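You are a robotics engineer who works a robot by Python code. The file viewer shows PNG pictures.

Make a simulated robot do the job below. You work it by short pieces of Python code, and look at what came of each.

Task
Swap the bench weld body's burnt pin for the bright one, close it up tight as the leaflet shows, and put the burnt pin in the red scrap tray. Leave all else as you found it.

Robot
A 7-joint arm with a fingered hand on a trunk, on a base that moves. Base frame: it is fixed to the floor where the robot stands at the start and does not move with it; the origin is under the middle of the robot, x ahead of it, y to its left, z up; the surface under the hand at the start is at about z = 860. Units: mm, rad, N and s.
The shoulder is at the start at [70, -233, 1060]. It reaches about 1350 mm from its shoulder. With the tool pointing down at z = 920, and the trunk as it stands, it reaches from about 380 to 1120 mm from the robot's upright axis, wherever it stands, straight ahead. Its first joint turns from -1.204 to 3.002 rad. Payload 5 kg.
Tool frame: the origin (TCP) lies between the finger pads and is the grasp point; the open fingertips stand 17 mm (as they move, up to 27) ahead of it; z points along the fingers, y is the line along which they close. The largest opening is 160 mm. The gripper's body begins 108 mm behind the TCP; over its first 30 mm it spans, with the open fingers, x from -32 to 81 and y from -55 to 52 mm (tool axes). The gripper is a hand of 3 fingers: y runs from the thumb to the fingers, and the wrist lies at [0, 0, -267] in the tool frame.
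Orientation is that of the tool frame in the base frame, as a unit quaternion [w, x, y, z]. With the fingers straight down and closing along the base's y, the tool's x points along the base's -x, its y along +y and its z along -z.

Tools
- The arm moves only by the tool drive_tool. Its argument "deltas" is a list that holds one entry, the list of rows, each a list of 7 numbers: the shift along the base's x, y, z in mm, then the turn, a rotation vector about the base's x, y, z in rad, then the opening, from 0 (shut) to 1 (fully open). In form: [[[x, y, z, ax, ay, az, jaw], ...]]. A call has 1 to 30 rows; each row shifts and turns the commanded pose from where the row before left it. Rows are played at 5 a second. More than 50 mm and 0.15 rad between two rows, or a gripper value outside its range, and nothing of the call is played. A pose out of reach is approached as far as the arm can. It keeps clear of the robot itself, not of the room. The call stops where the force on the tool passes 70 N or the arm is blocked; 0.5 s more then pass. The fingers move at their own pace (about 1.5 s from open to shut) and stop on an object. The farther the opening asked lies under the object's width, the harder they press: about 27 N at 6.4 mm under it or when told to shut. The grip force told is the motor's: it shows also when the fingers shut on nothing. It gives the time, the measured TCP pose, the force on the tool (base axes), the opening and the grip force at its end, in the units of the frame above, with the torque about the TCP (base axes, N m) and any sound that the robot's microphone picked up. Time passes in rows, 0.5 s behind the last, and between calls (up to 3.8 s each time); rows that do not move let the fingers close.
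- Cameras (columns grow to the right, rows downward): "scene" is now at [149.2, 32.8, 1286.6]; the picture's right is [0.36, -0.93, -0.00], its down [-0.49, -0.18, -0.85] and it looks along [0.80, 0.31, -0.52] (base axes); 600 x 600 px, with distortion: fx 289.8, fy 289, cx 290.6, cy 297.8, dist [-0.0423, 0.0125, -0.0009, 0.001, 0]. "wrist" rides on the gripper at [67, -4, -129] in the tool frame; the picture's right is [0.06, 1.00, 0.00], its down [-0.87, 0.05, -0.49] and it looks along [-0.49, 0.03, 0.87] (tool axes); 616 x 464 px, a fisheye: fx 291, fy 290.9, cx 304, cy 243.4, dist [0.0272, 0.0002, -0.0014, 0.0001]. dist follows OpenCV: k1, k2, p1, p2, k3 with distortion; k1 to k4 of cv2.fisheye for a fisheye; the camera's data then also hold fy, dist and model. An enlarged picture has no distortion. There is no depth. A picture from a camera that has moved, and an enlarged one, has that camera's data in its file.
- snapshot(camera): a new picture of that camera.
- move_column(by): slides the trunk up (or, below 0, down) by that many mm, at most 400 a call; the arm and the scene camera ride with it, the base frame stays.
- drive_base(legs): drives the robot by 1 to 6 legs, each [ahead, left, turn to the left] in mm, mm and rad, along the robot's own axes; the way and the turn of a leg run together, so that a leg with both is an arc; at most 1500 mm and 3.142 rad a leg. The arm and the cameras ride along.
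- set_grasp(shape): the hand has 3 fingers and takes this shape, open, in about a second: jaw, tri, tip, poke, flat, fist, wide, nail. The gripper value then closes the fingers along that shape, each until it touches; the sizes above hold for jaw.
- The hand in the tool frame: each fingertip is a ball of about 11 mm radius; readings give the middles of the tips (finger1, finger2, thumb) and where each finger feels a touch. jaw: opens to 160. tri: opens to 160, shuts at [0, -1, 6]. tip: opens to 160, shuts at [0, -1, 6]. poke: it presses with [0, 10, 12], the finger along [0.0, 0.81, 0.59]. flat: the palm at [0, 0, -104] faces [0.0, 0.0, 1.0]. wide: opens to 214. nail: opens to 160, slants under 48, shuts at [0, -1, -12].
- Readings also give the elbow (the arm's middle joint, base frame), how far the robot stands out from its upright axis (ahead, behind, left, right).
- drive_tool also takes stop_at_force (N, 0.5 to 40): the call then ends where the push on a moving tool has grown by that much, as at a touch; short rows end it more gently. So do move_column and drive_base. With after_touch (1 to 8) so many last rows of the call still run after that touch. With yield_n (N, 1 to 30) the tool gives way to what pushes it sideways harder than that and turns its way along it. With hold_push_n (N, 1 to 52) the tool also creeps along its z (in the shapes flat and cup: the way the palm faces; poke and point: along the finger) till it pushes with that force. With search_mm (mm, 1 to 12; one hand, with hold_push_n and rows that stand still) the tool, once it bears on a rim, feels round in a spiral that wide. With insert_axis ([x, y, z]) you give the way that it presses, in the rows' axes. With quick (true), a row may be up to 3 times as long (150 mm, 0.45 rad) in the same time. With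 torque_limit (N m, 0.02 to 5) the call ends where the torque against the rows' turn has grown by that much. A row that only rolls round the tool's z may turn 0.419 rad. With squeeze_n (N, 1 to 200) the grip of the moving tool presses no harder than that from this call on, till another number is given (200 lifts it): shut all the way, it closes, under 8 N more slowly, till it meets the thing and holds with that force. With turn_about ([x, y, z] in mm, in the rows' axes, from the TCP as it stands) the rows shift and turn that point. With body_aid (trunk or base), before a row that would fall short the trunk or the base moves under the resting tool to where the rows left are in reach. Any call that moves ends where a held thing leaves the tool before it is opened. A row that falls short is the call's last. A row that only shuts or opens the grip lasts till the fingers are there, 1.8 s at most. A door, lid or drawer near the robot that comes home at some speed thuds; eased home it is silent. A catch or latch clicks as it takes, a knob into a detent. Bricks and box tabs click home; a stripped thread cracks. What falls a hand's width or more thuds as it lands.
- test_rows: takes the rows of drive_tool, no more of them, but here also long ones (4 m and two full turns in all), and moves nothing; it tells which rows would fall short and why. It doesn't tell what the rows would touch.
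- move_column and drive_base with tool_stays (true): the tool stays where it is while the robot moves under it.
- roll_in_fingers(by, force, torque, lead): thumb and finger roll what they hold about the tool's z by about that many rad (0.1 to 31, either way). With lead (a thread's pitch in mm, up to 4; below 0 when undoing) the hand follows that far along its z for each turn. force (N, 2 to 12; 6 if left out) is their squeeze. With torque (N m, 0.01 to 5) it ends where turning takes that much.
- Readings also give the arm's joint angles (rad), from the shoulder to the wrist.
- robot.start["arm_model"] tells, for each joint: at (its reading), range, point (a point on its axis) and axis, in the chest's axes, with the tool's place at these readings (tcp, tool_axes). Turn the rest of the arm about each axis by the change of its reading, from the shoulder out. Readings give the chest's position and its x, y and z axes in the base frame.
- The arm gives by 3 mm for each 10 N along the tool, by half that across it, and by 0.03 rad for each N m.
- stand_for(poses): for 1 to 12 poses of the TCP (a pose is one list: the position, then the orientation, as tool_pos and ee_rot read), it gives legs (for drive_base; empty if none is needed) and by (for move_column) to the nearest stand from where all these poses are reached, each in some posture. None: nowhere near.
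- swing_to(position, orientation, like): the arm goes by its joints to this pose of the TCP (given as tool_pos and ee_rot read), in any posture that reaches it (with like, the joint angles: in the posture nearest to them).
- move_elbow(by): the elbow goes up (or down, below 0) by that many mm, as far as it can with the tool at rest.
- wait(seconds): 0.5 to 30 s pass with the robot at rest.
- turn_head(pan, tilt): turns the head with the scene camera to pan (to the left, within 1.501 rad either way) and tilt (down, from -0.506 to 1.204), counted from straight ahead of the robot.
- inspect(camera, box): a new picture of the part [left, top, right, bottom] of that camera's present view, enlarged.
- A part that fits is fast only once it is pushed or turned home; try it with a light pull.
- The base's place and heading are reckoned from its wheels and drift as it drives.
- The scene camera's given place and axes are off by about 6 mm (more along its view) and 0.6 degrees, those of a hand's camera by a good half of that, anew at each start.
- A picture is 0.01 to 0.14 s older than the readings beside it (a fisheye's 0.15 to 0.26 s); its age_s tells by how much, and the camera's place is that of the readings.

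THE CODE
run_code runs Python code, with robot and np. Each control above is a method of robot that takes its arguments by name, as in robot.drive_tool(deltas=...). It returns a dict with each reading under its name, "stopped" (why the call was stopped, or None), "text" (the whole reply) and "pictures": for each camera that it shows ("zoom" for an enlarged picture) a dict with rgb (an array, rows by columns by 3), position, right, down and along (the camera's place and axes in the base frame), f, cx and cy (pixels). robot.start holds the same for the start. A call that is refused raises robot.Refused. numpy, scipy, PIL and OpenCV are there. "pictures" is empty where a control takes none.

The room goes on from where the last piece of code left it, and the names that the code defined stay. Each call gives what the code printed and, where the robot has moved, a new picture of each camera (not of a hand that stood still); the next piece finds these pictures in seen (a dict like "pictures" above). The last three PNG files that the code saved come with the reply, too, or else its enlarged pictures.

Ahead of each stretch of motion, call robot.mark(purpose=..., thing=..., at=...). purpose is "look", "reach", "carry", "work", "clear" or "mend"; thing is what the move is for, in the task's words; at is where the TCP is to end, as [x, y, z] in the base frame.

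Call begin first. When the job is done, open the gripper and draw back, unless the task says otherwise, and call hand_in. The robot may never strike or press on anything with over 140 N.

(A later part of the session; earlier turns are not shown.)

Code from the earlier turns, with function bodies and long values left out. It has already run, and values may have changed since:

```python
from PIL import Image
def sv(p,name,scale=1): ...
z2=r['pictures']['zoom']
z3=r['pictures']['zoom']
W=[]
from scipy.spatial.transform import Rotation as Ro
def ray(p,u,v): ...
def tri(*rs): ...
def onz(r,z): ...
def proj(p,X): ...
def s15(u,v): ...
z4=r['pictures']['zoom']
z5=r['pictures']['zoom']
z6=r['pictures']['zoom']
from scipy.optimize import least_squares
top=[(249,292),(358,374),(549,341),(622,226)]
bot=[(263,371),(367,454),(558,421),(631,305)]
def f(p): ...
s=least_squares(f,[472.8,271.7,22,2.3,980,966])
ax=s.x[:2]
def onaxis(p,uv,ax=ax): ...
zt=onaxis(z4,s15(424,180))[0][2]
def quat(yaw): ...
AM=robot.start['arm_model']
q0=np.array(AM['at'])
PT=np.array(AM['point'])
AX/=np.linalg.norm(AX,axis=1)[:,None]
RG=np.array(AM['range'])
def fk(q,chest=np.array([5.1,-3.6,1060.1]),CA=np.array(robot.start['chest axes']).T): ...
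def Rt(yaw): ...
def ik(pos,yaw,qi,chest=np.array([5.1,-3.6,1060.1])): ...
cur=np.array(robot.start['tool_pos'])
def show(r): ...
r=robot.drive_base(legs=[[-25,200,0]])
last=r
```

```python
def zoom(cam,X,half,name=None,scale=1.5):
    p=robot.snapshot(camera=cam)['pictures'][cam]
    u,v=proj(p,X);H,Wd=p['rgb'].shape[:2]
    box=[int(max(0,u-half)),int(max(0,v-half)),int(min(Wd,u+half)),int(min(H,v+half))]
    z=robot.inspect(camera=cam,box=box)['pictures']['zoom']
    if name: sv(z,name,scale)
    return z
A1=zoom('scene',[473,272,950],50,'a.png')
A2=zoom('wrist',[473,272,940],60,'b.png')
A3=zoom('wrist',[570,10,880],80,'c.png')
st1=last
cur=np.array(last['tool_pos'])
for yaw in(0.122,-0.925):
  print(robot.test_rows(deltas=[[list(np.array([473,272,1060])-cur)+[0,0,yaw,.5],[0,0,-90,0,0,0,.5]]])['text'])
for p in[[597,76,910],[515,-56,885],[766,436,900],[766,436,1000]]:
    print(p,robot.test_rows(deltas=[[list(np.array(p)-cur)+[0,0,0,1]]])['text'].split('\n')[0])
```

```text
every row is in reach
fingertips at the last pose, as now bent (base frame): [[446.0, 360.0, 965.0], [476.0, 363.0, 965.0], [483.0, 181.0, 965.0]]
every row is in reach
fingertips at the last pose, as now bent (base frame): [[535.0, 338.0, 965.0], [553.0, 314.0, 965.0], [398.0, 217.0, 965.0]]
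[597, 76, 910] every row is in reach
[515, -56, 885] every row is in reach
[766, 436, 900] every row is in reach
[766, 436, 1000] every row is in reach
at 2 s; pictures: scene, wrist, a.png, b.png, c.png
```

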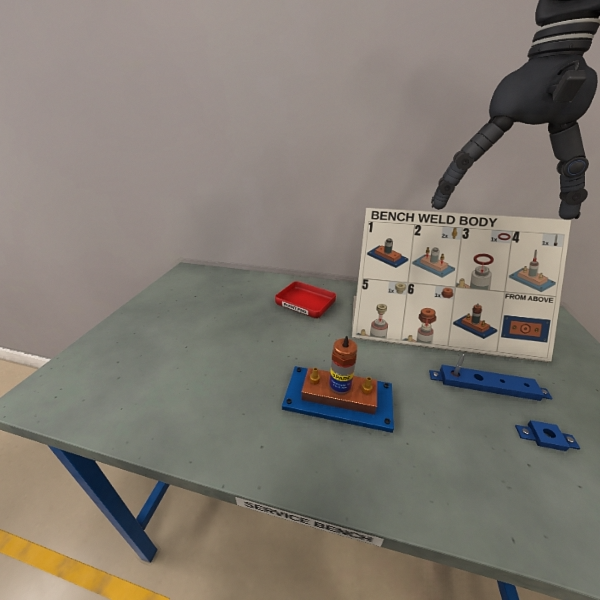

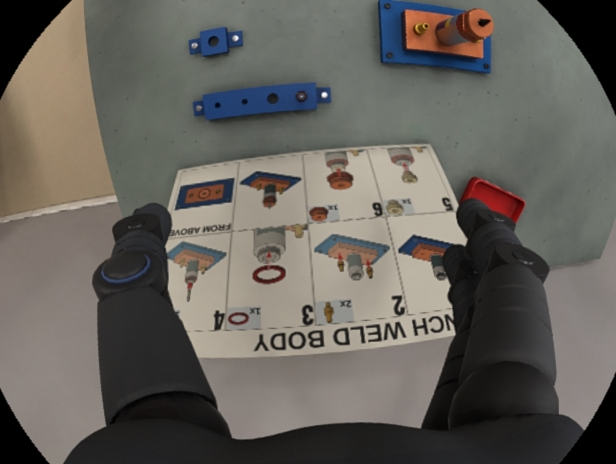

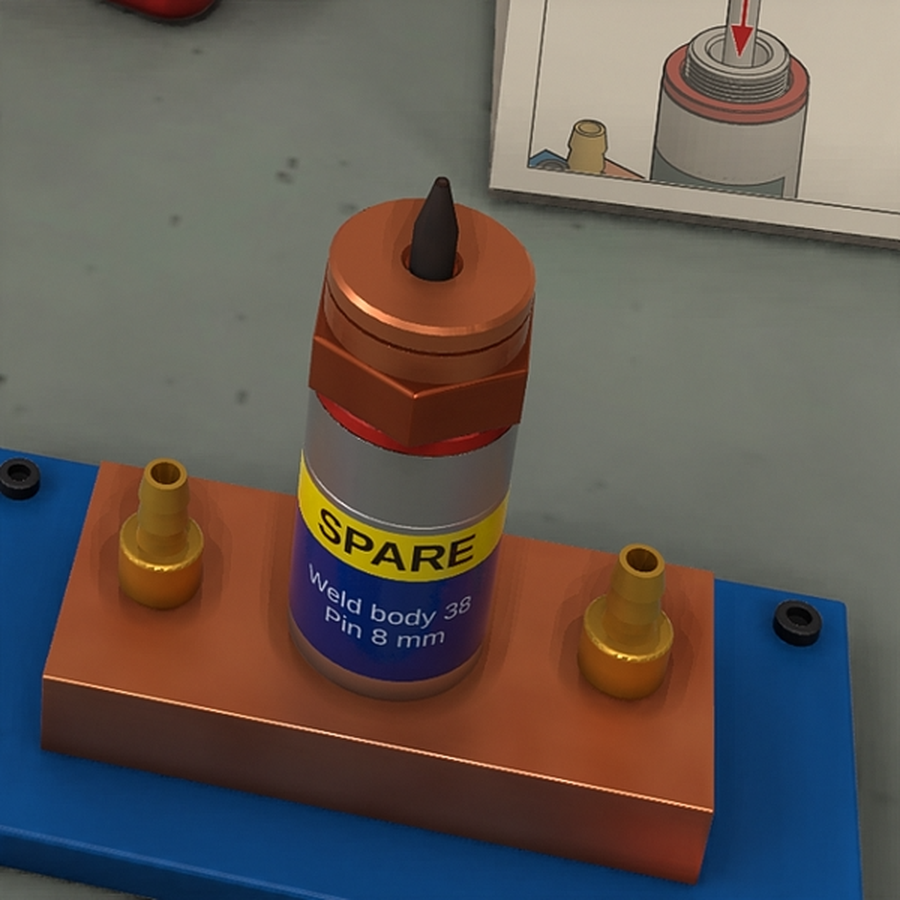

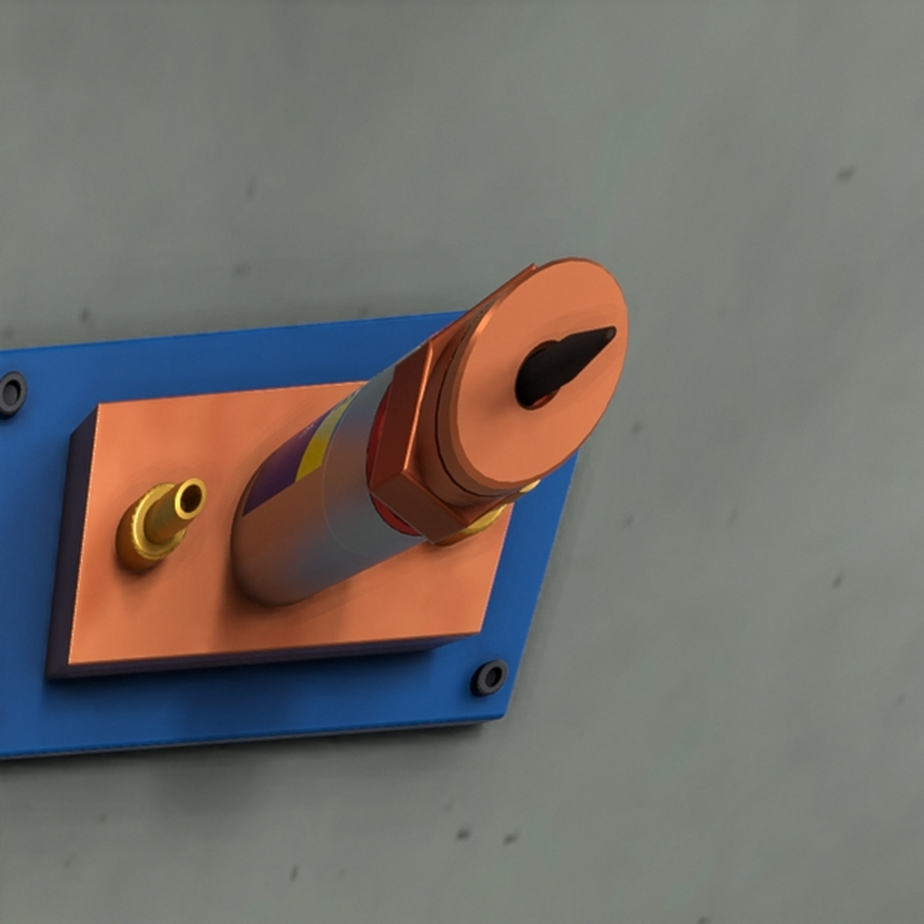

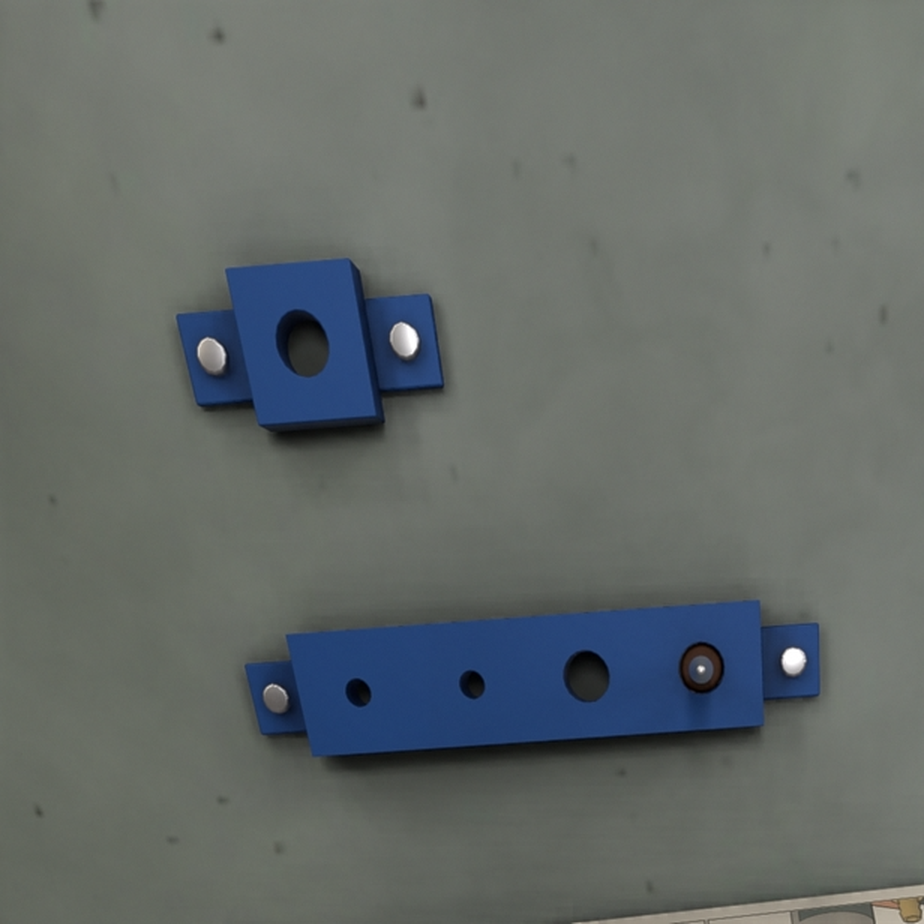

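```python
print('tip',tri(ray(A1,*s15(442,181)),ray(A2,*s15(611,332))))
print('captop',tri(ray(A1,*s15(432,261)),ray(A2,*s15(540,375))))
print('nip',tri(ray(A1,*s15(642,559)),ray(A2,*s15(190,498))))
print('bolt',tri(ray(A1,*s15(19,474)),ray(A2,*s15(491,677))))
print('bright',tri(ray(W[1],*s15(627,722)),ray(A3,*s15(701,669))),'blk',tri(ray(W[1],*s15(208,381)),ray(A3,*s15(302,343))))
def Rof(r):
    q=r['ee_rot'];return Ro.from_quat([q[1],q[2],q[3],q[0]]).as_matrix()
def yawof(r):
    R=Rof(r);return np.arctan2(-R[0,1],R[1,1])
def rows_to(p0,R0,p1,R1,j0,j1,step=40,astep=0.13,nmin=1,ease=False):
    d=np.array(p1,float)-p0;rv=Ro.from_matrix(R1@R0.T).as_rotvec()
    n=max(nmin,int(np.ceil(np.linalg.norm(d)/step)),int(np.ceil(np.linalg.norm(rv)/astep)))
    return [list(d/n)+list(rv/n)+[float(j0+(j1-j0)*(i+1)/n)] for i in range(n)]
LOG=[]
def drive(rows,**kw):
    global last
    r=robot.drive_tool(deltas=[[[float(x) for x in row] for row in rows]],**kw);last=r;LOG.append(r)
    print(r['text']);return r
def path(way,j0=None,step=40,astep=0.13):
    # way: list of (pos,R,jaw)
    p=np.array(last['tool_pos']);R=Rof(last);j=last['opening']/160 if j0 is None else j0;j=min(1,max(0,j));rows=[]
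    for (p1,R1,j1) in way:
        rows+=rows_to(p,R,p1,R1,j,j1,step,astep);p,R,j=np.array(p1,float),R1,j1
    return rows
robot.mark(purpose='reach',thing='cap of the bench weld body',at=[473,272,1045])
Y0=np.radians(-53)
r=drive(path([([490,255,1085],Rt(Y0*0.9),0.45),([473,272,1045],Rt(Y0),0.4)]))
B1=zoom('wrist',[473,272,990],70,'a.png')
B2=zoom('scene',[473,272,1010],55,'b.png')
```

```text
tip (array([ 472.7 ,  278.14, 1008.58]), [1.62, 1.62])
captop (array([473.1 , 277.95, 990.34]), [1.9, 1.9])
nip (array([479.39, 233.2 , 926.89]), [3.01, 3.01])
bolt (array([502.49, 363.12, 880.35]), [2.24, 2.24])
bright (array([596.7 ,  74.6 , 926.92]), [0.17, 0.17]) blk (array([512.92, -59.1 , 872.8 ]), [0.04, 0.04])
clock: 5.0
tool_pos: [474.0, 271.7, 1045.0]
ee_rot: [0.0, 0.445, 0.896, -0.002]
wrist_force: [0.1, -0.6, 0.2]
wrist_torque: [-0.02, -0.01, 0.0]
opening: 64.0
grasp_force: 0.0
shape: jaw
fingertips: [[14.5, 41.9, 5.6], [-14.9, 42.8, 6.0], [-0.5, -44.1, 5.0]]
joint angles: [2.477, 0.288, -1.777, 2.115, -1.131, 0.766, 2.829]
elbow: [388.4, -156.3, 1487.9]
joints allow a turn about the tool's z of: [0.175, -5.934]
trunk travel left (down, up): [-450.0, 490.0]
robot x, y, heading: [-24.7, 202.5, -0.005]
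stands out: [581.0, 280.0, 280.0, 444.0]
chest position: [-21.9, 200.3, 1058.7]
chest axes: [[1.0, -0.0038, -0.0034], [0.0038, 1.0, 0.0021], [0.0034, -0.0021, 1.0]]
head pan, tilt: [0.37, 0.546]
at 5 s; pictures: scene, wrist, a.png, b.png
```

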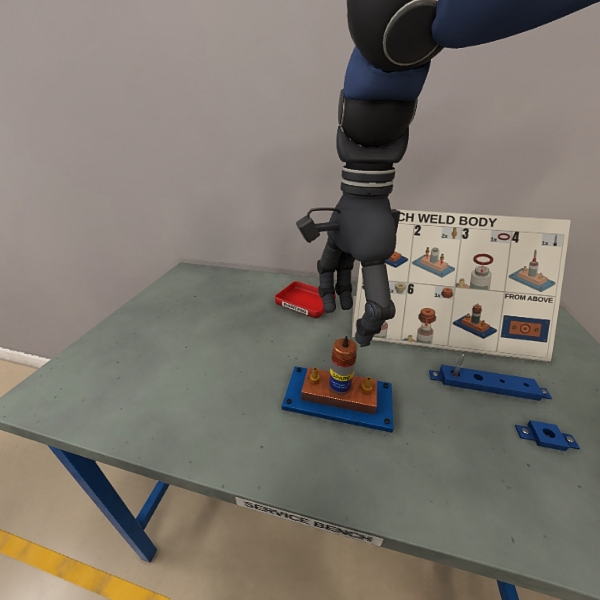

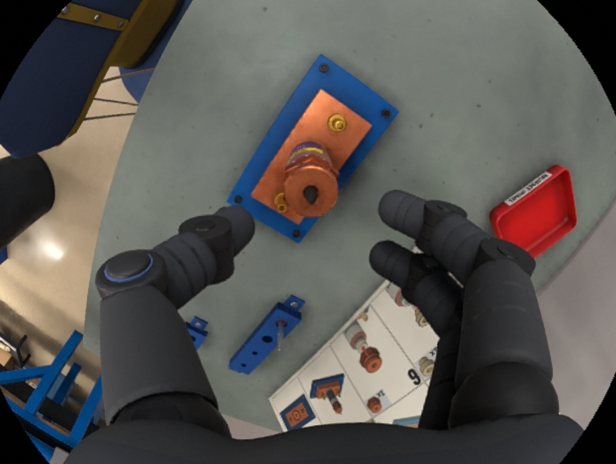

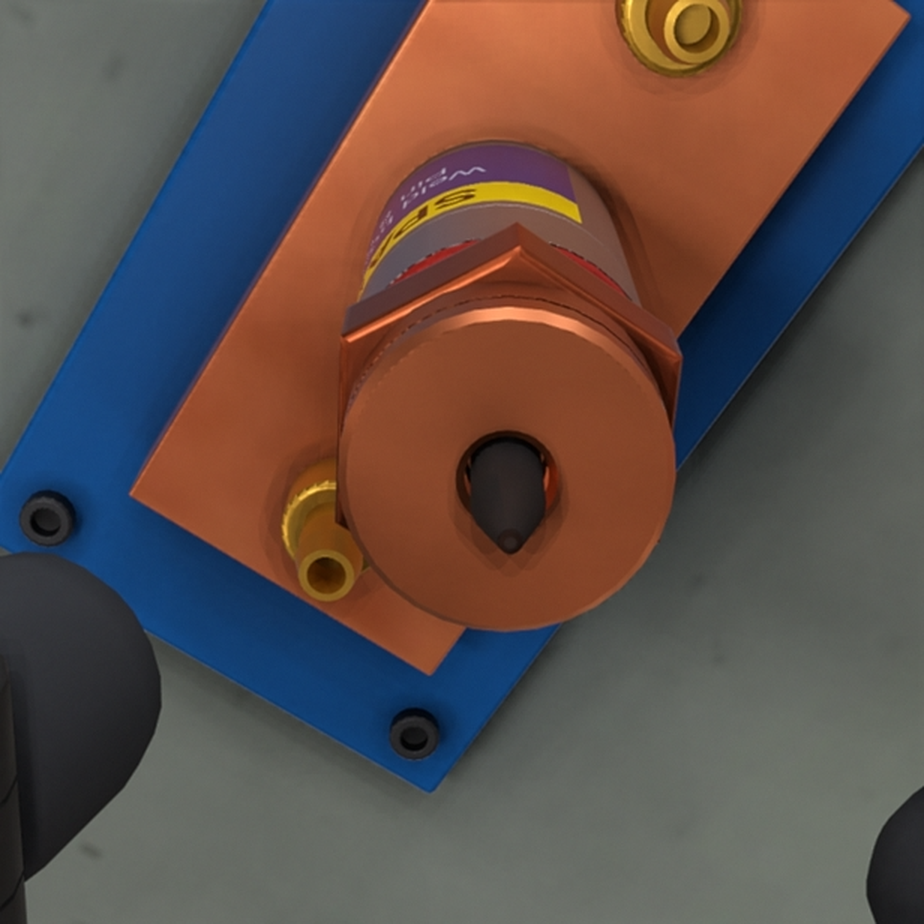

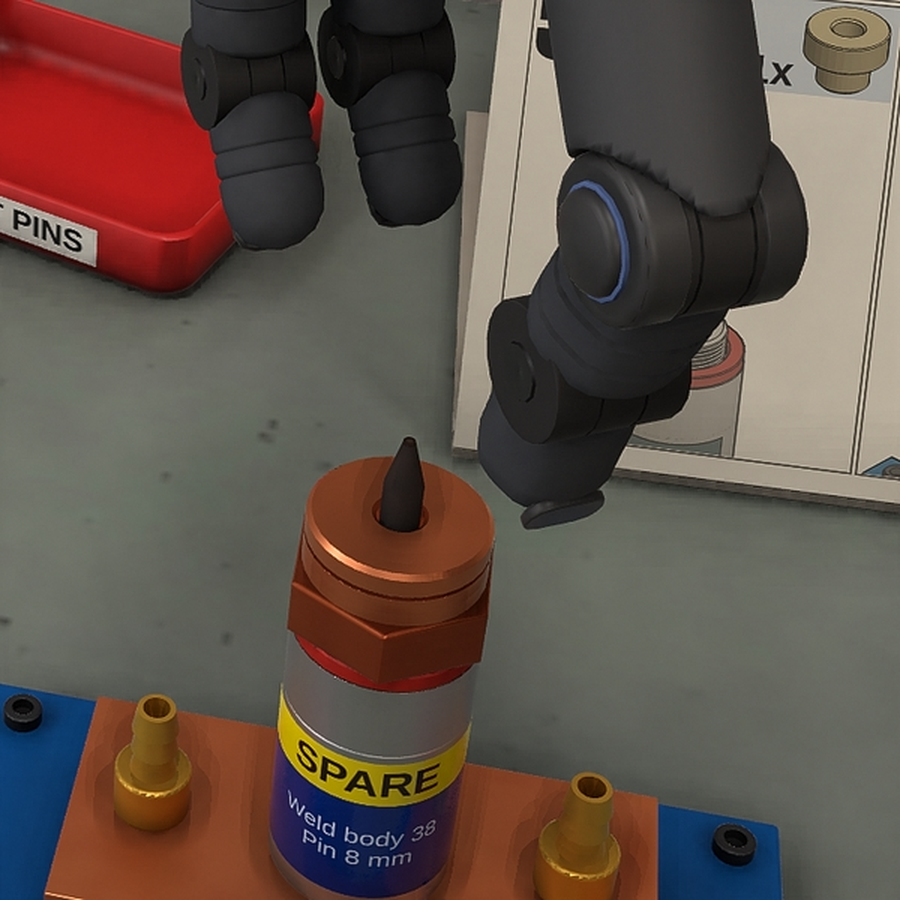

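```python
OBS=[] # (pic, cam, stand, name, uv)
def add(p,cam,stand,d,sc=True):
    for k,uv in d.items(): OBS.append((p,cam,stand,k,s15(*uv) if sc else uv))
add(z2,'s',0,dict(tip=(264,88),bFR=(474,478),bBR=(533,326),bBL=(159,257),nR=(404,289),cFR=(429,416),cBR=(478,301),cFL=(112,350)),False)
add(z4,'s',0,dict(tip=(404,46),cap=(424,180),nR=(831,646),nL=(153,521),bBL=(87,552)))
add(z3,'s',0,dict(br=(153,85),h1=(141,167),h2=(234,182),h3=(329,198),h4=(428,215),rv1=(65,169),rv2=(506,244),blk=(446,408),rv3=(355,400),rv4=(533,436)),False)
add(W[2],'w',0,dict(tip=(797,538),cap=(717,565),bFR=(277,588),bBR=(218,773),bBL=(509,751),nR=(412,645),cFR=(342,593),cBR=(290,743),cBL=(524,725)))
add(W[1],'w',0,dict(br=(627,722),h1=(551,724),h2=(431,733),h3=(310,741),h4=(190,750),rv1=(637,719),rv2=(92,757),blk=(208,381),rv3=(308,379),rv4=(103,394)))
add(A1,'s',1,dict(tip=(442,181),cap=(432,261),nR=(642,559),nL=(165,472),bBL=(19,474),bBR=(797,616),cFL=(44,677),cFR=(712,810),cBR=(713,571),cBL=(102,464)))
add(A2,'w',1,dict(tip=(611,332),cap=(540,375),nR=(190,498),bBL=(491,677),bFR=(12,393),cFR=(99,404),cBR=(69,663),cBL=(480,632)))
add(A3,'w',1,dict(br=(701,669),h1=(702,667),h2=(587,676),h3=(472,684),h4=(358,692),rv1=(794,661),rv2=(275,698),blk=(302,343),rv3=(404,340),rv4=(211,356)))
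add(B1,'w',1,dict(tip=(509,541),cap=(507,478),nR=(326,575),nL=(696,26),bFR=(46,519),bBR=(414,735),cFR=(131,494),cBR=(431,674),cBL=(909,15)))
add(B2,'s',1,dict(tip=(409,440),cap=(400,513),nL=(156,708),nR=(592,786),bBL=(22,707),bBR=(734,839)))
def corr(p,e):
    C=np.array([p['right'],p['down'],p['along']]).T
    q=dict(p);q['position']=np.array(p['position'])+C@e[:3];C2=C@Ro.from_rotvec(e[3:6]).as_matrix()
    q['right'],q['down'],q['along']=C2.T;return q
def BA(verbose=True):
    global EW,ES,PTS
    names=sorted({o[3] for o in OBS});X0=[]
    for n in names:
        rs=[ray(o[0],*o[4]) for o in OBS if o[3]==n];X0.append(tri(*rs)[0])
    keys=[]
    for o in OBS:
        k=(o[1],)+tuple(np.round(o[0]['position'],0))+tuple(np.round(o[0]['right'],2))
        if k not in keys: keys.append(k)
    kid=[keys.index((o[1],)+tuple(np.round(o[0]['position'],0))+tuple(np.round(o[0]['right'],2))) for o in OBS]
    nk=len(keys)
    def f(x):
        ew,es,dr=x[:6],x[6:12],x[12:15];ek=x[15:15+6*nk].reshape(-1,6);X=x[15+6*nk:].reshape(-1,3);res=[]
        for (p,cam,st,n,uv),ki in zip(OBS,kid):
            Xi=X[names.index(n)]
            if st==0: Xi=Ro.from_rotvec([0,0,dr[2]]).apply(Xi)+[dr[0],dr[1],0]
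            res+=list((proj(corr(p,(ew if cam=='w' else es)+ek[ki]),Xi)-uv)/1.0)
        res+=list(ew[:3]/2.5)+list(ew[3:]/0.005)+list(es[:3]/5)+list(es[3:]/0.008)+list(dr/[4,4,0.01])+list((ek/[.4,.4,.4,.002,.002,.002]).ravel())
        return np.array(res)
    s=least_squares(f,np.r_[np.zeros(15+6*nk),np.ravel(X0)],x_scale='jac',loss='soft_l1',f_scale=2)
    EW,ES=s.x[:6],s.x[6:12];PTS=dict(zip(names,s.x[15+6*nk:].reshape(-1,3)))
    cov=np.linalg.inv(s.jac.T@s.jac);sd=np.sqrt(np.diag(cov))
    print('ew',EW[:3],EW[3:]*1000,'sd',sd[:3],'es',ES[:3],ES[3:]*1000,'drift',s.x[12:15]*[1,1,1000],'rms',np.sqrt(np.mean(s.fun[:2*len(OBS)]**2)))
    if verbose:
        for i,n in enumerate(names): print(n,PTS[n],sd[15+6*nk+3*i:18+6*nk+3*i])
    return s
s=BA()
```

```text
ew [-2.27 -1.17  0.99] [-4.24  1.34  2.18] sd [1.86 1.72 2.22] es [ -0.08  -2.12 -11.37] [-6.34  4.28 -5.06] drift [-0.11 -2.54  2.32] rms 0.5573742196667709
bBL [503.44 361.37 876.27] [1.87 1.43 3.27]
bBR [523.2  196.43 876.42] [1.89 1.54 3.23]
bFR [446.79 187.52 876.3 ] [2.22 1.7  3.12]
blk [515.01 -59.4  873.42] [2.44 2.53 3.27]
br [598.26  73.31 926.19] [1.78 1.9  3.17]
cBL [496.34 340.04 894.02] [1.84 1.35 3.19]
cBR [511.65 215.17 894.6 ] [1.88 1.5  3.12]
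cFL [437.95 333.14 894.47] [2.3  1.56 3.21]
cFR [453.5  208.25 893.9 ] [2.13 1.62 3.05]
cap [474.2  274.56 988.53] [1.83 1.4  2.76]
h1 [598.39  72.91 877.25] [1.87 1.92 3.37]
h2 [603.49  31.85 877.77] [1.95 2.08 3.39]
h3 [608.37  -9.28 877.95] [2.03 2.25 3.42]
h4 [613.38 -50.56 877.97] [2.13 2.44 3.44]
nL [469.15 319.34 924.67] [1.92 1.38 3.01]
nR [480.2  229.19 924.58] [1.94 1.51 2.96]
rv1 [594.66 106.69 867.84] [1.83 1.79 3.4 ]
rv2 [617.45 -84.08 869.1 ] [2.23 2.59 3.51]
rv3 [511.34 -27.85 867.7 ] [2.39 2.4  3.28]
rv4 [518.83 -91.07 867.74] [2.52 2.67 3.32]
tip [ 473.99  274.65 1007.24] [1.81 1.4  2.7 ]
at 5 s; pictures: none, as the robot has not moved
```

```python
from PIL import ImageDraw
robot.mark(purpose='reach',thing='cap of the bench weld body',at=[474,274.5,980])
r=drive(path([([474.2,274.5,1010],Rt(Y0),0.36),([474.2,274.5,980],Rt(Y0),0.33)],step=25))
C1=zoom('wrist',[474,274.5,985],105,'a.png')
C2=zoom('scene',[474,274.5,985],45,'b.png')
def overlay(p,name,e,items,scale=1.5):
    q=corr(p,e);im=Image.fromarray(p['rgb']);im=im.resize((int(im.width*scale),int(im.height*scale)),Image.LANCZOS);d=ImageDraw.Draw(im)
    for pts,col in items:
        for X in pts:
            u,v=(proj(q,X)+.5)*scale-.5;d.ellipse([u-1,v-1,u+1,v+1],fill=col)
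    im.save(name)
def sphere(p,e,c,rad=11):
    o=corr(p,e)['position'];v=c-o;L=np.linalg.norm(v);v/=L;a=np.cross(v,[1,0,0]);a/=np.linalg.norm(a);b=np.cross(v,a)
    k=rad*np.sqrt(1-(rad/L)**2)
    return [c-v*rad*rad/L+k*(np.cos(t)*a+np.sin(t)*b) for t in np.linspace(0,2*np.pi,60)]
def circ(c,rad,n=60): return [np.array(c,float)+[rad*np.cos(t),rad*np.sin(t),0] for t in np.linspace(0,2*np.pi,n)]
def tips(r): return [np.array(r['tool_pos'])+Rof(r)@np.array(t) for t in r['fingertips']]
overlay(C1,'a.png',EW,[(sphere(C1,EW,t),'lime') for t in tips(last)]+[(circ(PTS['cap'],17.6),'cyan')])
overlay(C2,'b.png',ES,[(sphere(C2,ES,t),'lime') for t in tips(last)]+[(circ(PTS['cap'],17.6),'cyan')])
```

```text
clock: 6.3
tool_pos: [472.6, 275.3, 979.8]
ee_rot: [0.0, 0.445, 0.896, -0.002]
wrist_force: [-0.7, 0.3, 0.7]
wrist_torque: [0.0, 0.01, 0.0]
opening: 51.8
grasp_force: 0.2
shape: jaw
fingertips: [[15.1, 36.6, 7.3], [-15.3, 36.3, 7.4], [0.4, -37.8, 5.1]]
joint angles: [2.398, 0.269, -1.803, 2.175, -1.089, 0.649, 2.892]
elbow: [423.2, -148.8, 1460.6]
joints allow a turn about the tool's z of: [0.0, -5.934]
trunk travel left (down, up): [-450.0, 490.0]
robot x, y, heading: [-24.7, 202.5, -0.005]
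stands out: [578.0, 280.0, 280.0, 437.0]
chest position: [-21.6, 200.3, 1058.3]
chest axes: [[1.0, -0.0039, -0.0037], [0.0039, 1.0, 0.002], [0.0037, -0.0021, 1.0]]
head pan, tilt: [0.37, 0.546]
at 6 s; pictures: scene, wrist, a.png, b.png
```

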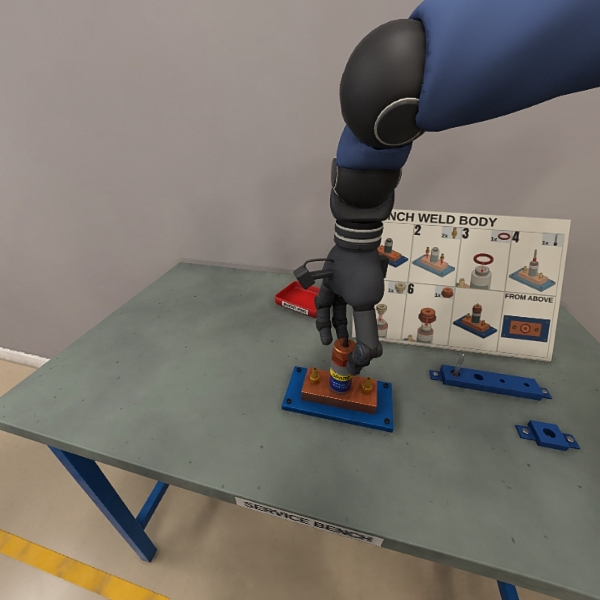

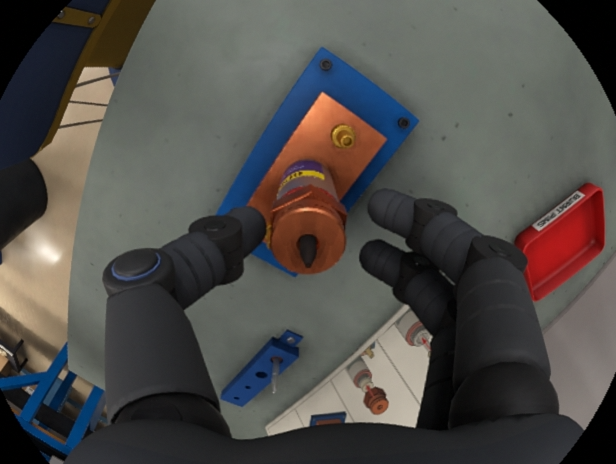

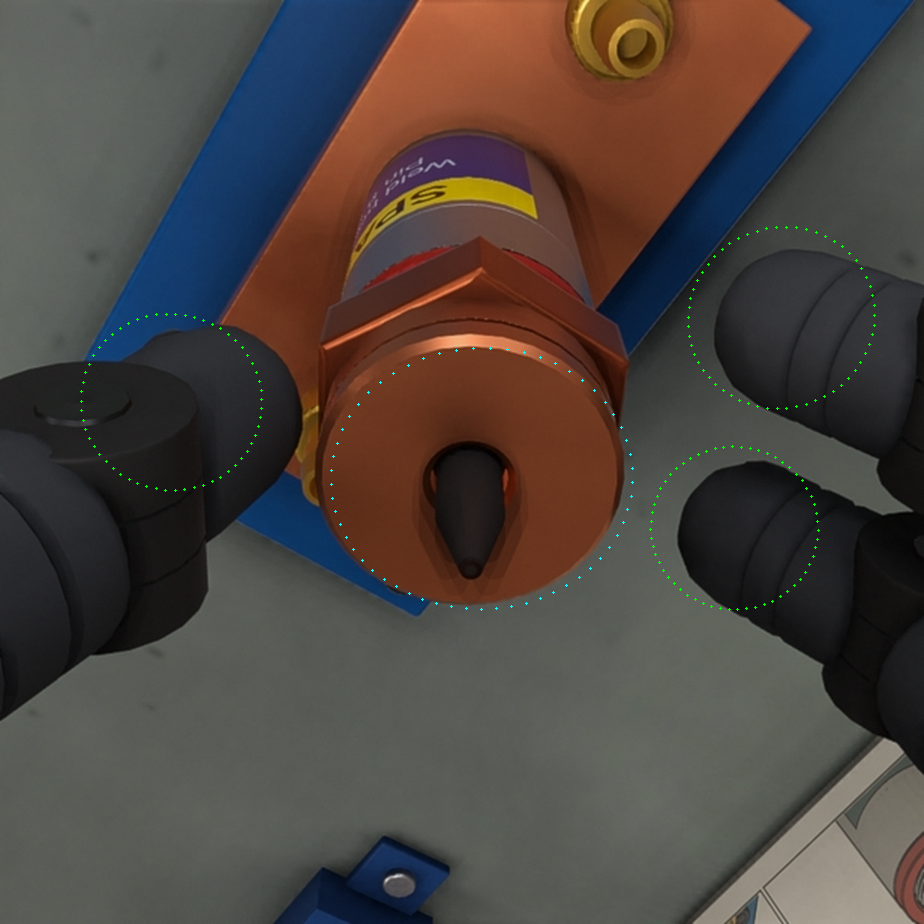

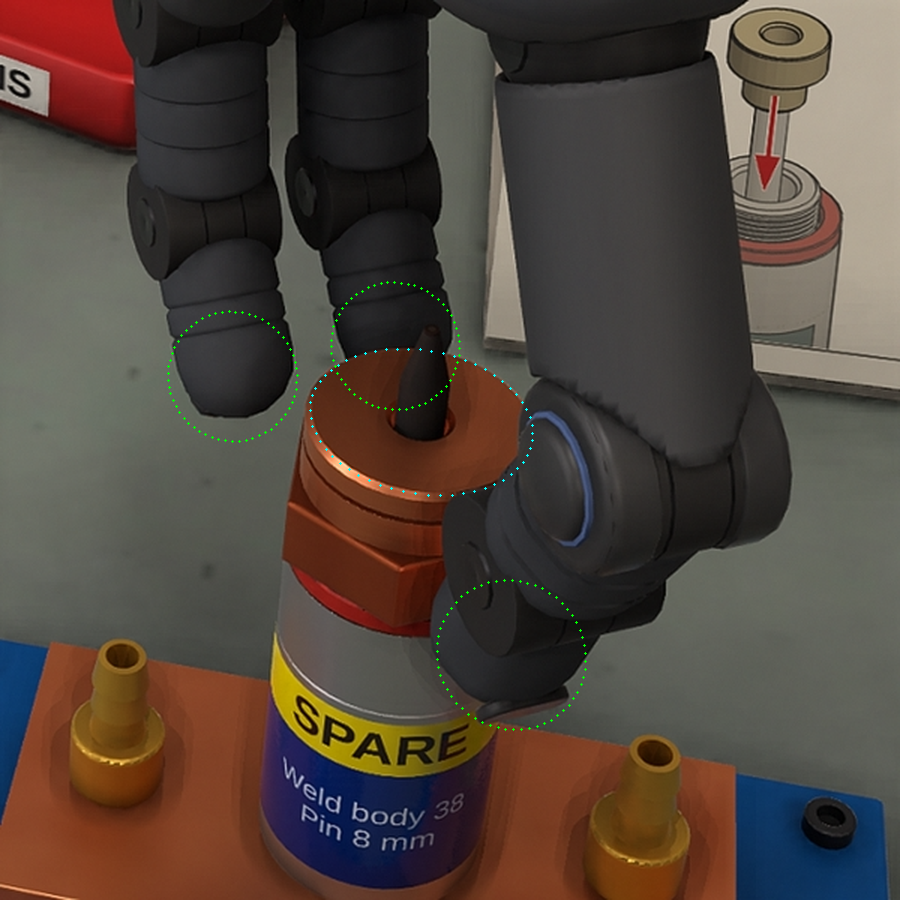

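```python
add(C1,'w',1,dict(tip=(470,569),cap=(470,478),nL=(635,42),cBL=(811,29)))
add(C2,'s',1,dict(tip=(431,330),cap=(421,422),nL=(122,655),nR=(654,752),bBR=(829,819),cBR=(735,766),cBL=(50,643)))
TIPOBS=[(C1,t,s15(*uv)) for t,uv in zip(tips(last),[(805,329),(759,535),(211,410)])]
def BA(verbose=True,sig=0.7):
    global EW,ES,PTS,EK
    names=sorted({o[3] for o in OBS});X0=[]
    for n in names:
        rs=[ray(o[0],*o[4]) for o in OBS if o[3]==n];X0.append(tri(*rs)[0])
    key=lambda o:(o[1],)+tuple(np.round(o[0]['position'],0))+tuple(np.round(o[0]['right'],2))
    keys=list(dict.fromkeys(key(o) for o in OBS));kid=[keys.index(key(o)) for o in OBS];nk=len(keys);nid=[names.index(o[3]) for o in OBS]
    def f(x):
        ew,es,dr=x[:6],x[6:12],x[12:15];ek=x[15:15+6*nk].reshape(-1,6);X=x[15+6*nk:].reshape(-1,3);res=[]
        Xs=Ro.from_rotvec([0,0,dr[2]]).apply(X)+[dr[0],dr[1],0];cache={}
        for (p,cam,st,n,uv),ki,ni in zip(OBS,kid,nid):
            if id(p) not in cache: cache[id(p)]=corr(p,(ew if cam=='w' else es)+ek[ki])
            res+=list(proj(cache[id(p)],(Xs if st==0 else X)[ni])-uv)
        for p,t,uv in TIPOBS: res+=list((proj(corr(p,ew),t)-uv)/5)
        res+=list(ew[:3]/2.5)+list(ew[3:]/0.005)+list(es[:3]/5)+list(es[3:]/0.008)+list(dr/[4,4,0.01])+list((ek/[sig,sig,sig,.002,.002,.002]).ravel())
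        return np.array(res)
    s=least_squares(f,np.r_[np.zeros(15+6*nk),np.ravel(X0)],x_scale='jac',max_nfev=15)
    EW,ES=s.x[:6],s.x[6:12];PTS=dict(zip(names,s.x[15+6*nk:].reshape(-1,3)));EK=dict(zip(keys,s.x[15:15+6*nk].reshape(-1,6)))
    cov=np.linalg.inv(s.jac.T@s.jac);sd=np.sqrt(np.diag(cov))
    print('ew',EW[:3],EW[3:]*1000,'sd',sd[:3],'es',ES[:3],ES[3:]*1000,'drift',s.x[12:15]*[1,1,1000],'rms',np.sqrt(np.mean(s.fun[:2*len(OBS)]**2)),'tipres',s.fun[2*len(OBS):2*len(OBS)+2*len(TIPOBS)])
    if verbose:
        for i,n in enumerate(names): print(n,PTS[n],sd[15+6*nk+3*i:18+6*nk+3*i])
    return s
s=BA()
c=onz(ray(corr(C1,EW),*s15(470,478)),PTS['cap'][2]);print('cap now',c,'in tool',Rof(last).T@(c-last['tool_pos']))
```

```text
ew [-5.66 -1.58  0.5 ] [-0.24  2.12  1.52] sd [0.69 0.64 1.48] es [  1.08  -1.71 -16.06] [-10.62   2.15  -3.24] drift [ 0.22 -1.39  2.36] rms 0.5665982615520451 tipres [-0.03 -0.18 -0.38  0.09 -1.44  0.07]
bBL [499.48 360.4  874.28] [0.96 0.94 1.84]
bBR [519.64 194.39 873.94] [1.   0.83 1.71]
bFR [442.67 185.39 874.26] [1.05 0.92 1.66]
blk [511.58 -63.25 870.71] [1.49 1.22 1.78]
br [595.53  70.46 923.65] [1.11 0.95 1.7 ]
cBL [492.61 338.97 892.25] [0.91 0.85 1.78]
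cBR [508.04 213.18 892.49] [0.94 0.81 1.64]
cFL [433.57 331.81 893.11] [1.28 1.03 1.98]
cFR [449.49 206.25 892.02] [0.99 0.88 1.62]
cap [470.65 272.84 987.19] [0.85 0.76 1.5 ]
h1 [595.44  70.1  874.31] [1.18 0.99 1.83]
h2 [600.62  28.74 874.75] [1.26 1.05 1.85]
h3 [605.59 -12.69 874.84] [1.35 1.13 1.87]
h4 [610.68 -54.27 874.77] [1.45 1.21 1.9 ]
nL [465.13 318.07 923.2 ] [0.9  0.82 1.65]
nR [476.49 227.33 922.85] [0.91 0.8  1.57]
rv1 [591.6  104.12 864.89] [1.13 0.96 1.85]
rv2 [614.78 -88.03 865.76] [1.55 1.3  1.96]
rv3 [507.82 -31.47 865.01] [1.43 1.16 1.77]
rv4 [515.43 -95.15 864.91] [1.58 1.29 1.82]
tip [ 470.52  272.88 1006.2 ] [0.84 0.75 1.47]
cap now [469.69 272.72 987.19] in tool [-0.31 -3.91 -7.38]
at 6 s; pictures: none, as the robot has not moved
```

```python
robot.mark(purpose='reach',thing='cap of the bench weld body',at=[470,273,979])
r=drive([[-2.6,-2.3,-1,0,0,0,0.30],[0,0,0,0,0,0,0.0],[0,0,0,0,0,0,0.0],[0,0,0,0,0,0,0.0]])
D1=zoom('wrist',[470.5,273,985],105,'a.png')
D2=zoom('scene',[470.5,273,985],45,'b.png')
g1=last
```

```text
clock: 8.1
tool_pos: [469.4, 273.8, 977.8]
ee_rot: [0.0, 0.445, 0.896, -0.002]
wrist_force: [-1.8, -0.5, 0.4]
mean force: [-1.69, -0.85, -0.23]
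wrist_torque: [-0.01, -0.02, 0.05]
opening: 33.8
grasp_force: 27.1
shape: jaw
fingertips: [[15.4, 24.1, 6.3], [-14.8, 25.1, 6.0], [0.4, -27.8, 4.7]]
touch: [[11.2, 19.2, 5.5], [-10.3, 18.6, 6.0], [0.2, -20.2, 4.0]]
joint angles: [2.398, 0.271, -1.799, 2.182, -1.089, 0.648, 2.897]
elbow: [422.0, -147.4, 1460.5]
joints allow a turn about the tool's z of: [0.0, -5.934]
trunk travel left (down, up): [-450.0, 490.0]
robot x, y, heading: [-24.7, 202.5, -0.005]
stands out: [571.0, 280.0, 280.0, 438.0]
chest position: [-21.8, 200.1, 1058.2]
chest axes: [[1.0, -0.0039, -0.0035], [0.0039, 1.0, 0.0022], [0.0035, -0.0022, 1.0]]
head pan, tilt: [0.37, 0.546]
at 8 s; pictures: scene, wrist, a.png, b.png
```

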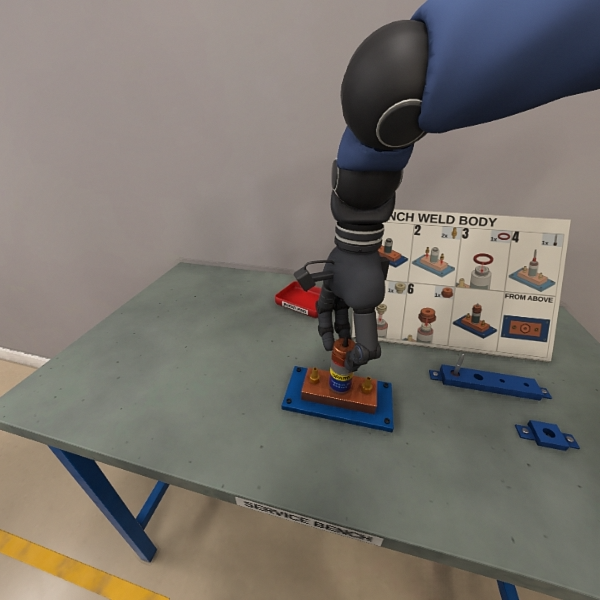

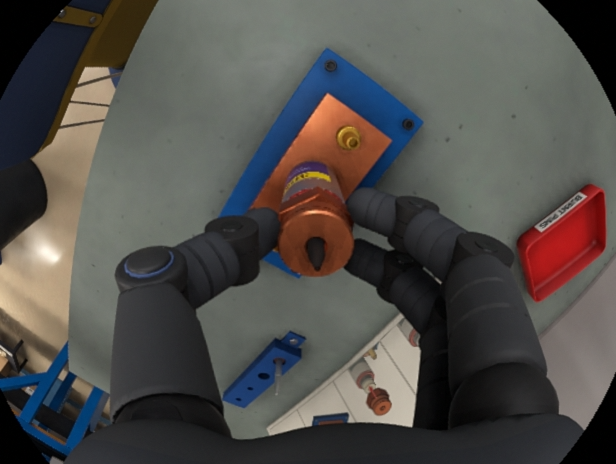

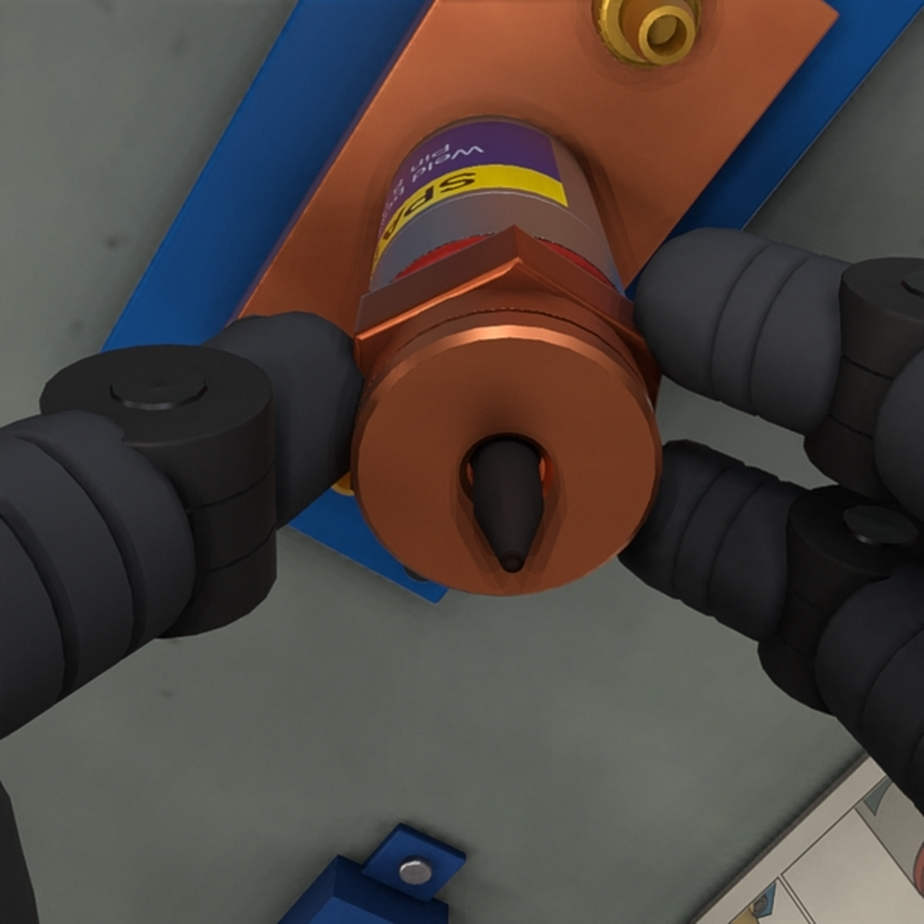

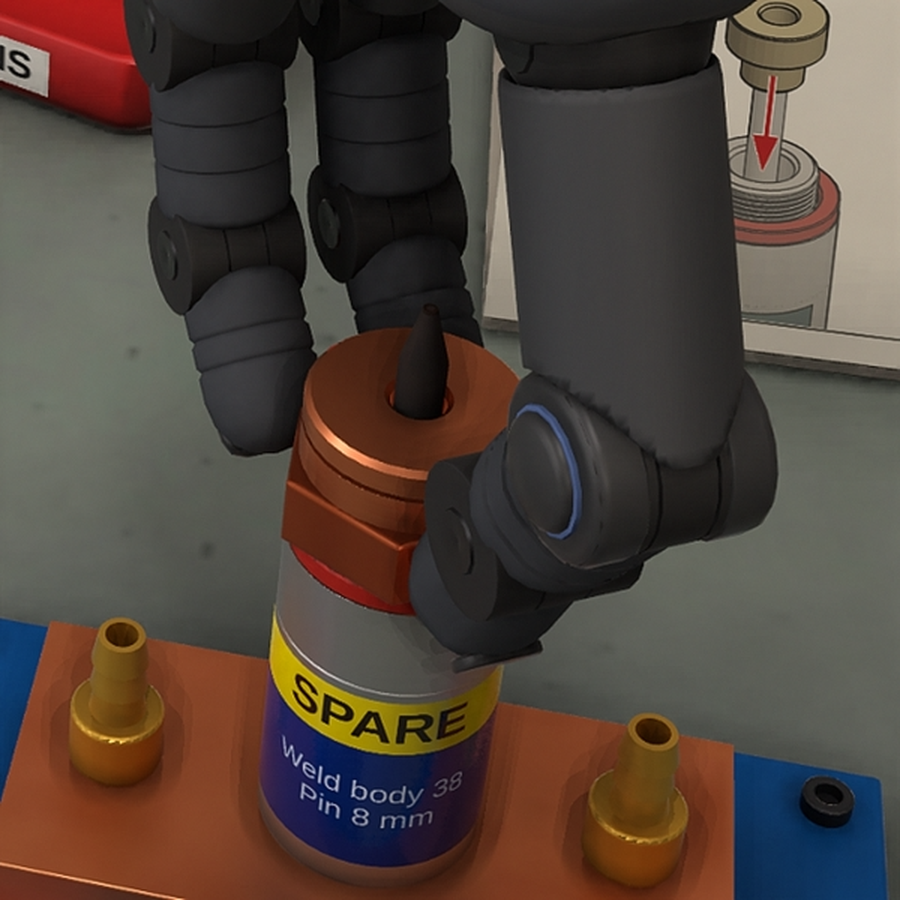

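```python
def brief(r):
    keep=('clock','tool_pos','wrist_force','mean force','wrist_torque','opening','grasp_force','fingertips','touch','joints allow')
    skip=('ee_rot','shape','joint angles','elbow','trunk','robot x','stands','chest','head')
    print(' | '.join(l for l in r['text'].split('\n') if not l.startswith(skip)),'| yaw',round(np.degrees(yawof(r)),1),'j7',r['joint angles'][6])
def drive(rows,**kw):
    global last
    r=robot.drive_tool(deltas=[[[float(x) for x in row] for row in rows]],**kw);last=r;LOG.append(r);brief(r);return r
robot.mark(purpose='work',thing='cap of the bench weld body',at=[470,273,979])
r=drive([[0,0,0.02,0,0,0.06,0]]*3,torque_limit=2.0)
E1=zoom('wrist',[470.5,273,985],105,'a.png')
E2=zoom('scene',[470.5,273,985],45,'b.png')
```

```text
clock: 9.0 | tool_pos: [469.4, 273.7, 978.0] | wrist_force: [-4.3, 1.5, -0.6] | wrist_torque: [0.02, 0.02, -0.08] | opening: 33.5 | grasp_force: 26.8 | fingertips: [[15.4, 24.1, 6.3], [-14.8, 25.1, 6.0], [0.4, -27.8, 4.7]] | touch: [[11.1, 18.8, 6.2], [-11.2, 19.4, 5.9], [0.6, -20.3, 4.1]] | joints allow a turn about the tool's z of: [0.175, -5.76] | yaw -43.1 j7 2.728
at 9 s; pictures: scene, wrist, a.png, b.png
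```

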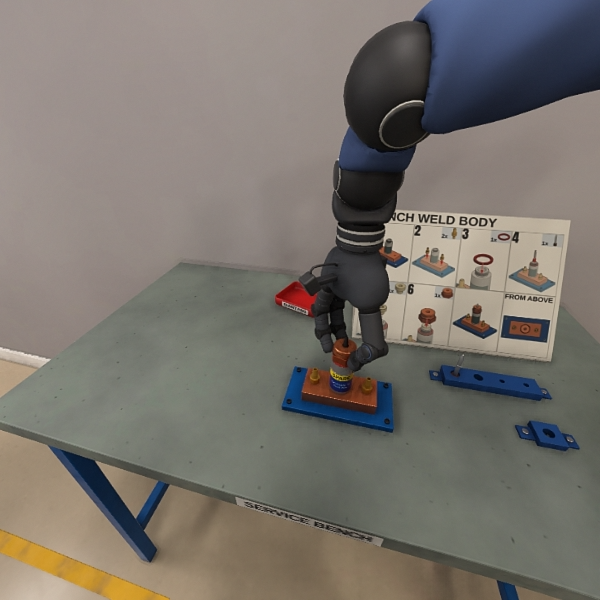

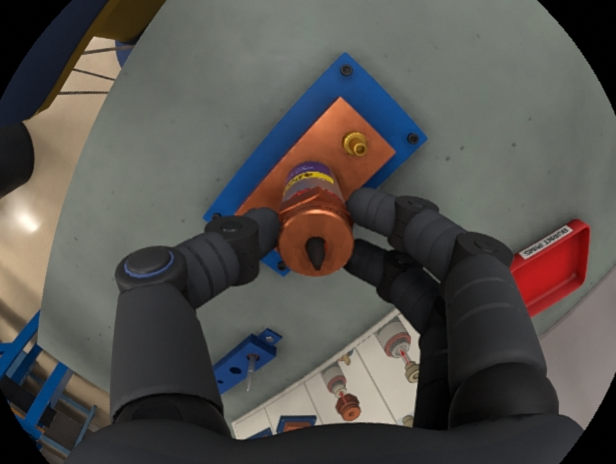

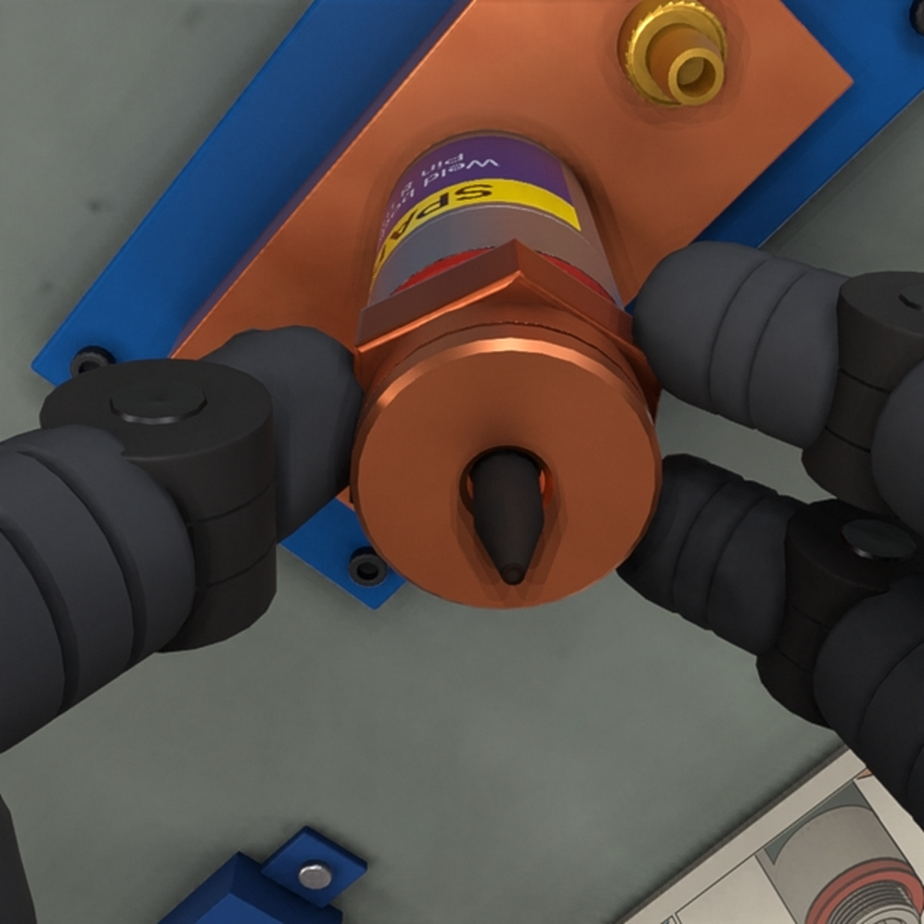

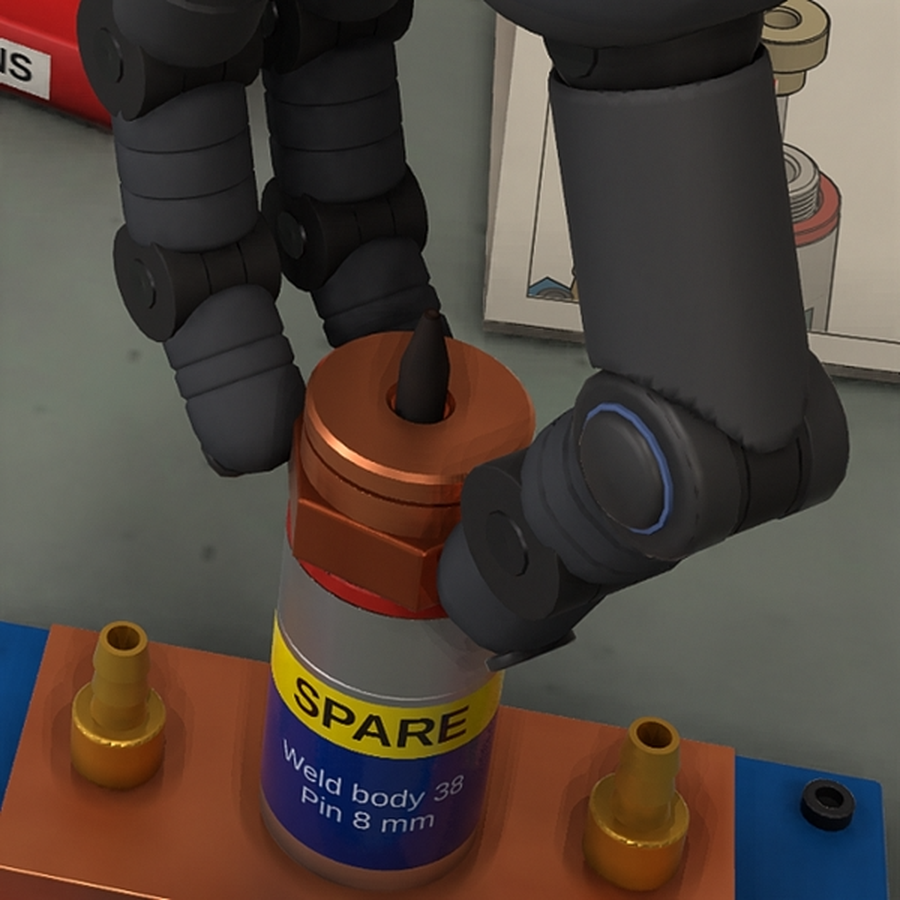

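```python
def spin(ang,dz,jaw,step=0.36,**kw):
    n=int(np.ceil(abs(ang)/step));return drive([[0,0,dz/n,0,0,ang/n,jaw]]*n,**kw)
robot.mark(purpose='work',thing='cap of the bench weld body',at=[470,273,979])
r=spin(np.radians(170),0.7,0,torque_limit=1.0)
F1=zoom('wrist',[470.5,273,985],105,'a.png')
F2=zoom('scene',[470.5,273,985],45,'b.png')
g2=last
```

```text
clock: 11.7 | tool_pos: [469.6, 272.1, 979.9] | wrist_force: [0.1, 2.7, -3.2] | wrist_torque: [-0.02, 0.06, 0.0] | opening: 33.6 | grasp_force: 27.0 | fingertips: [[15.4, 24.1, 6.3], [-14.9, 25.7, 5.8], [0.4, -27.8, 4.7]] | touch: [[10.0, 18.9, 6.0], [-12.0, 19.0, 5.6], [0.5, -19.5, 2.9]] | joints allow a turn about the tool's z of: [3.142, -2.793] | yaw 127.2 j7 -0.201
at 12 s; pictures: scene, wrist, a.png, b.png
```

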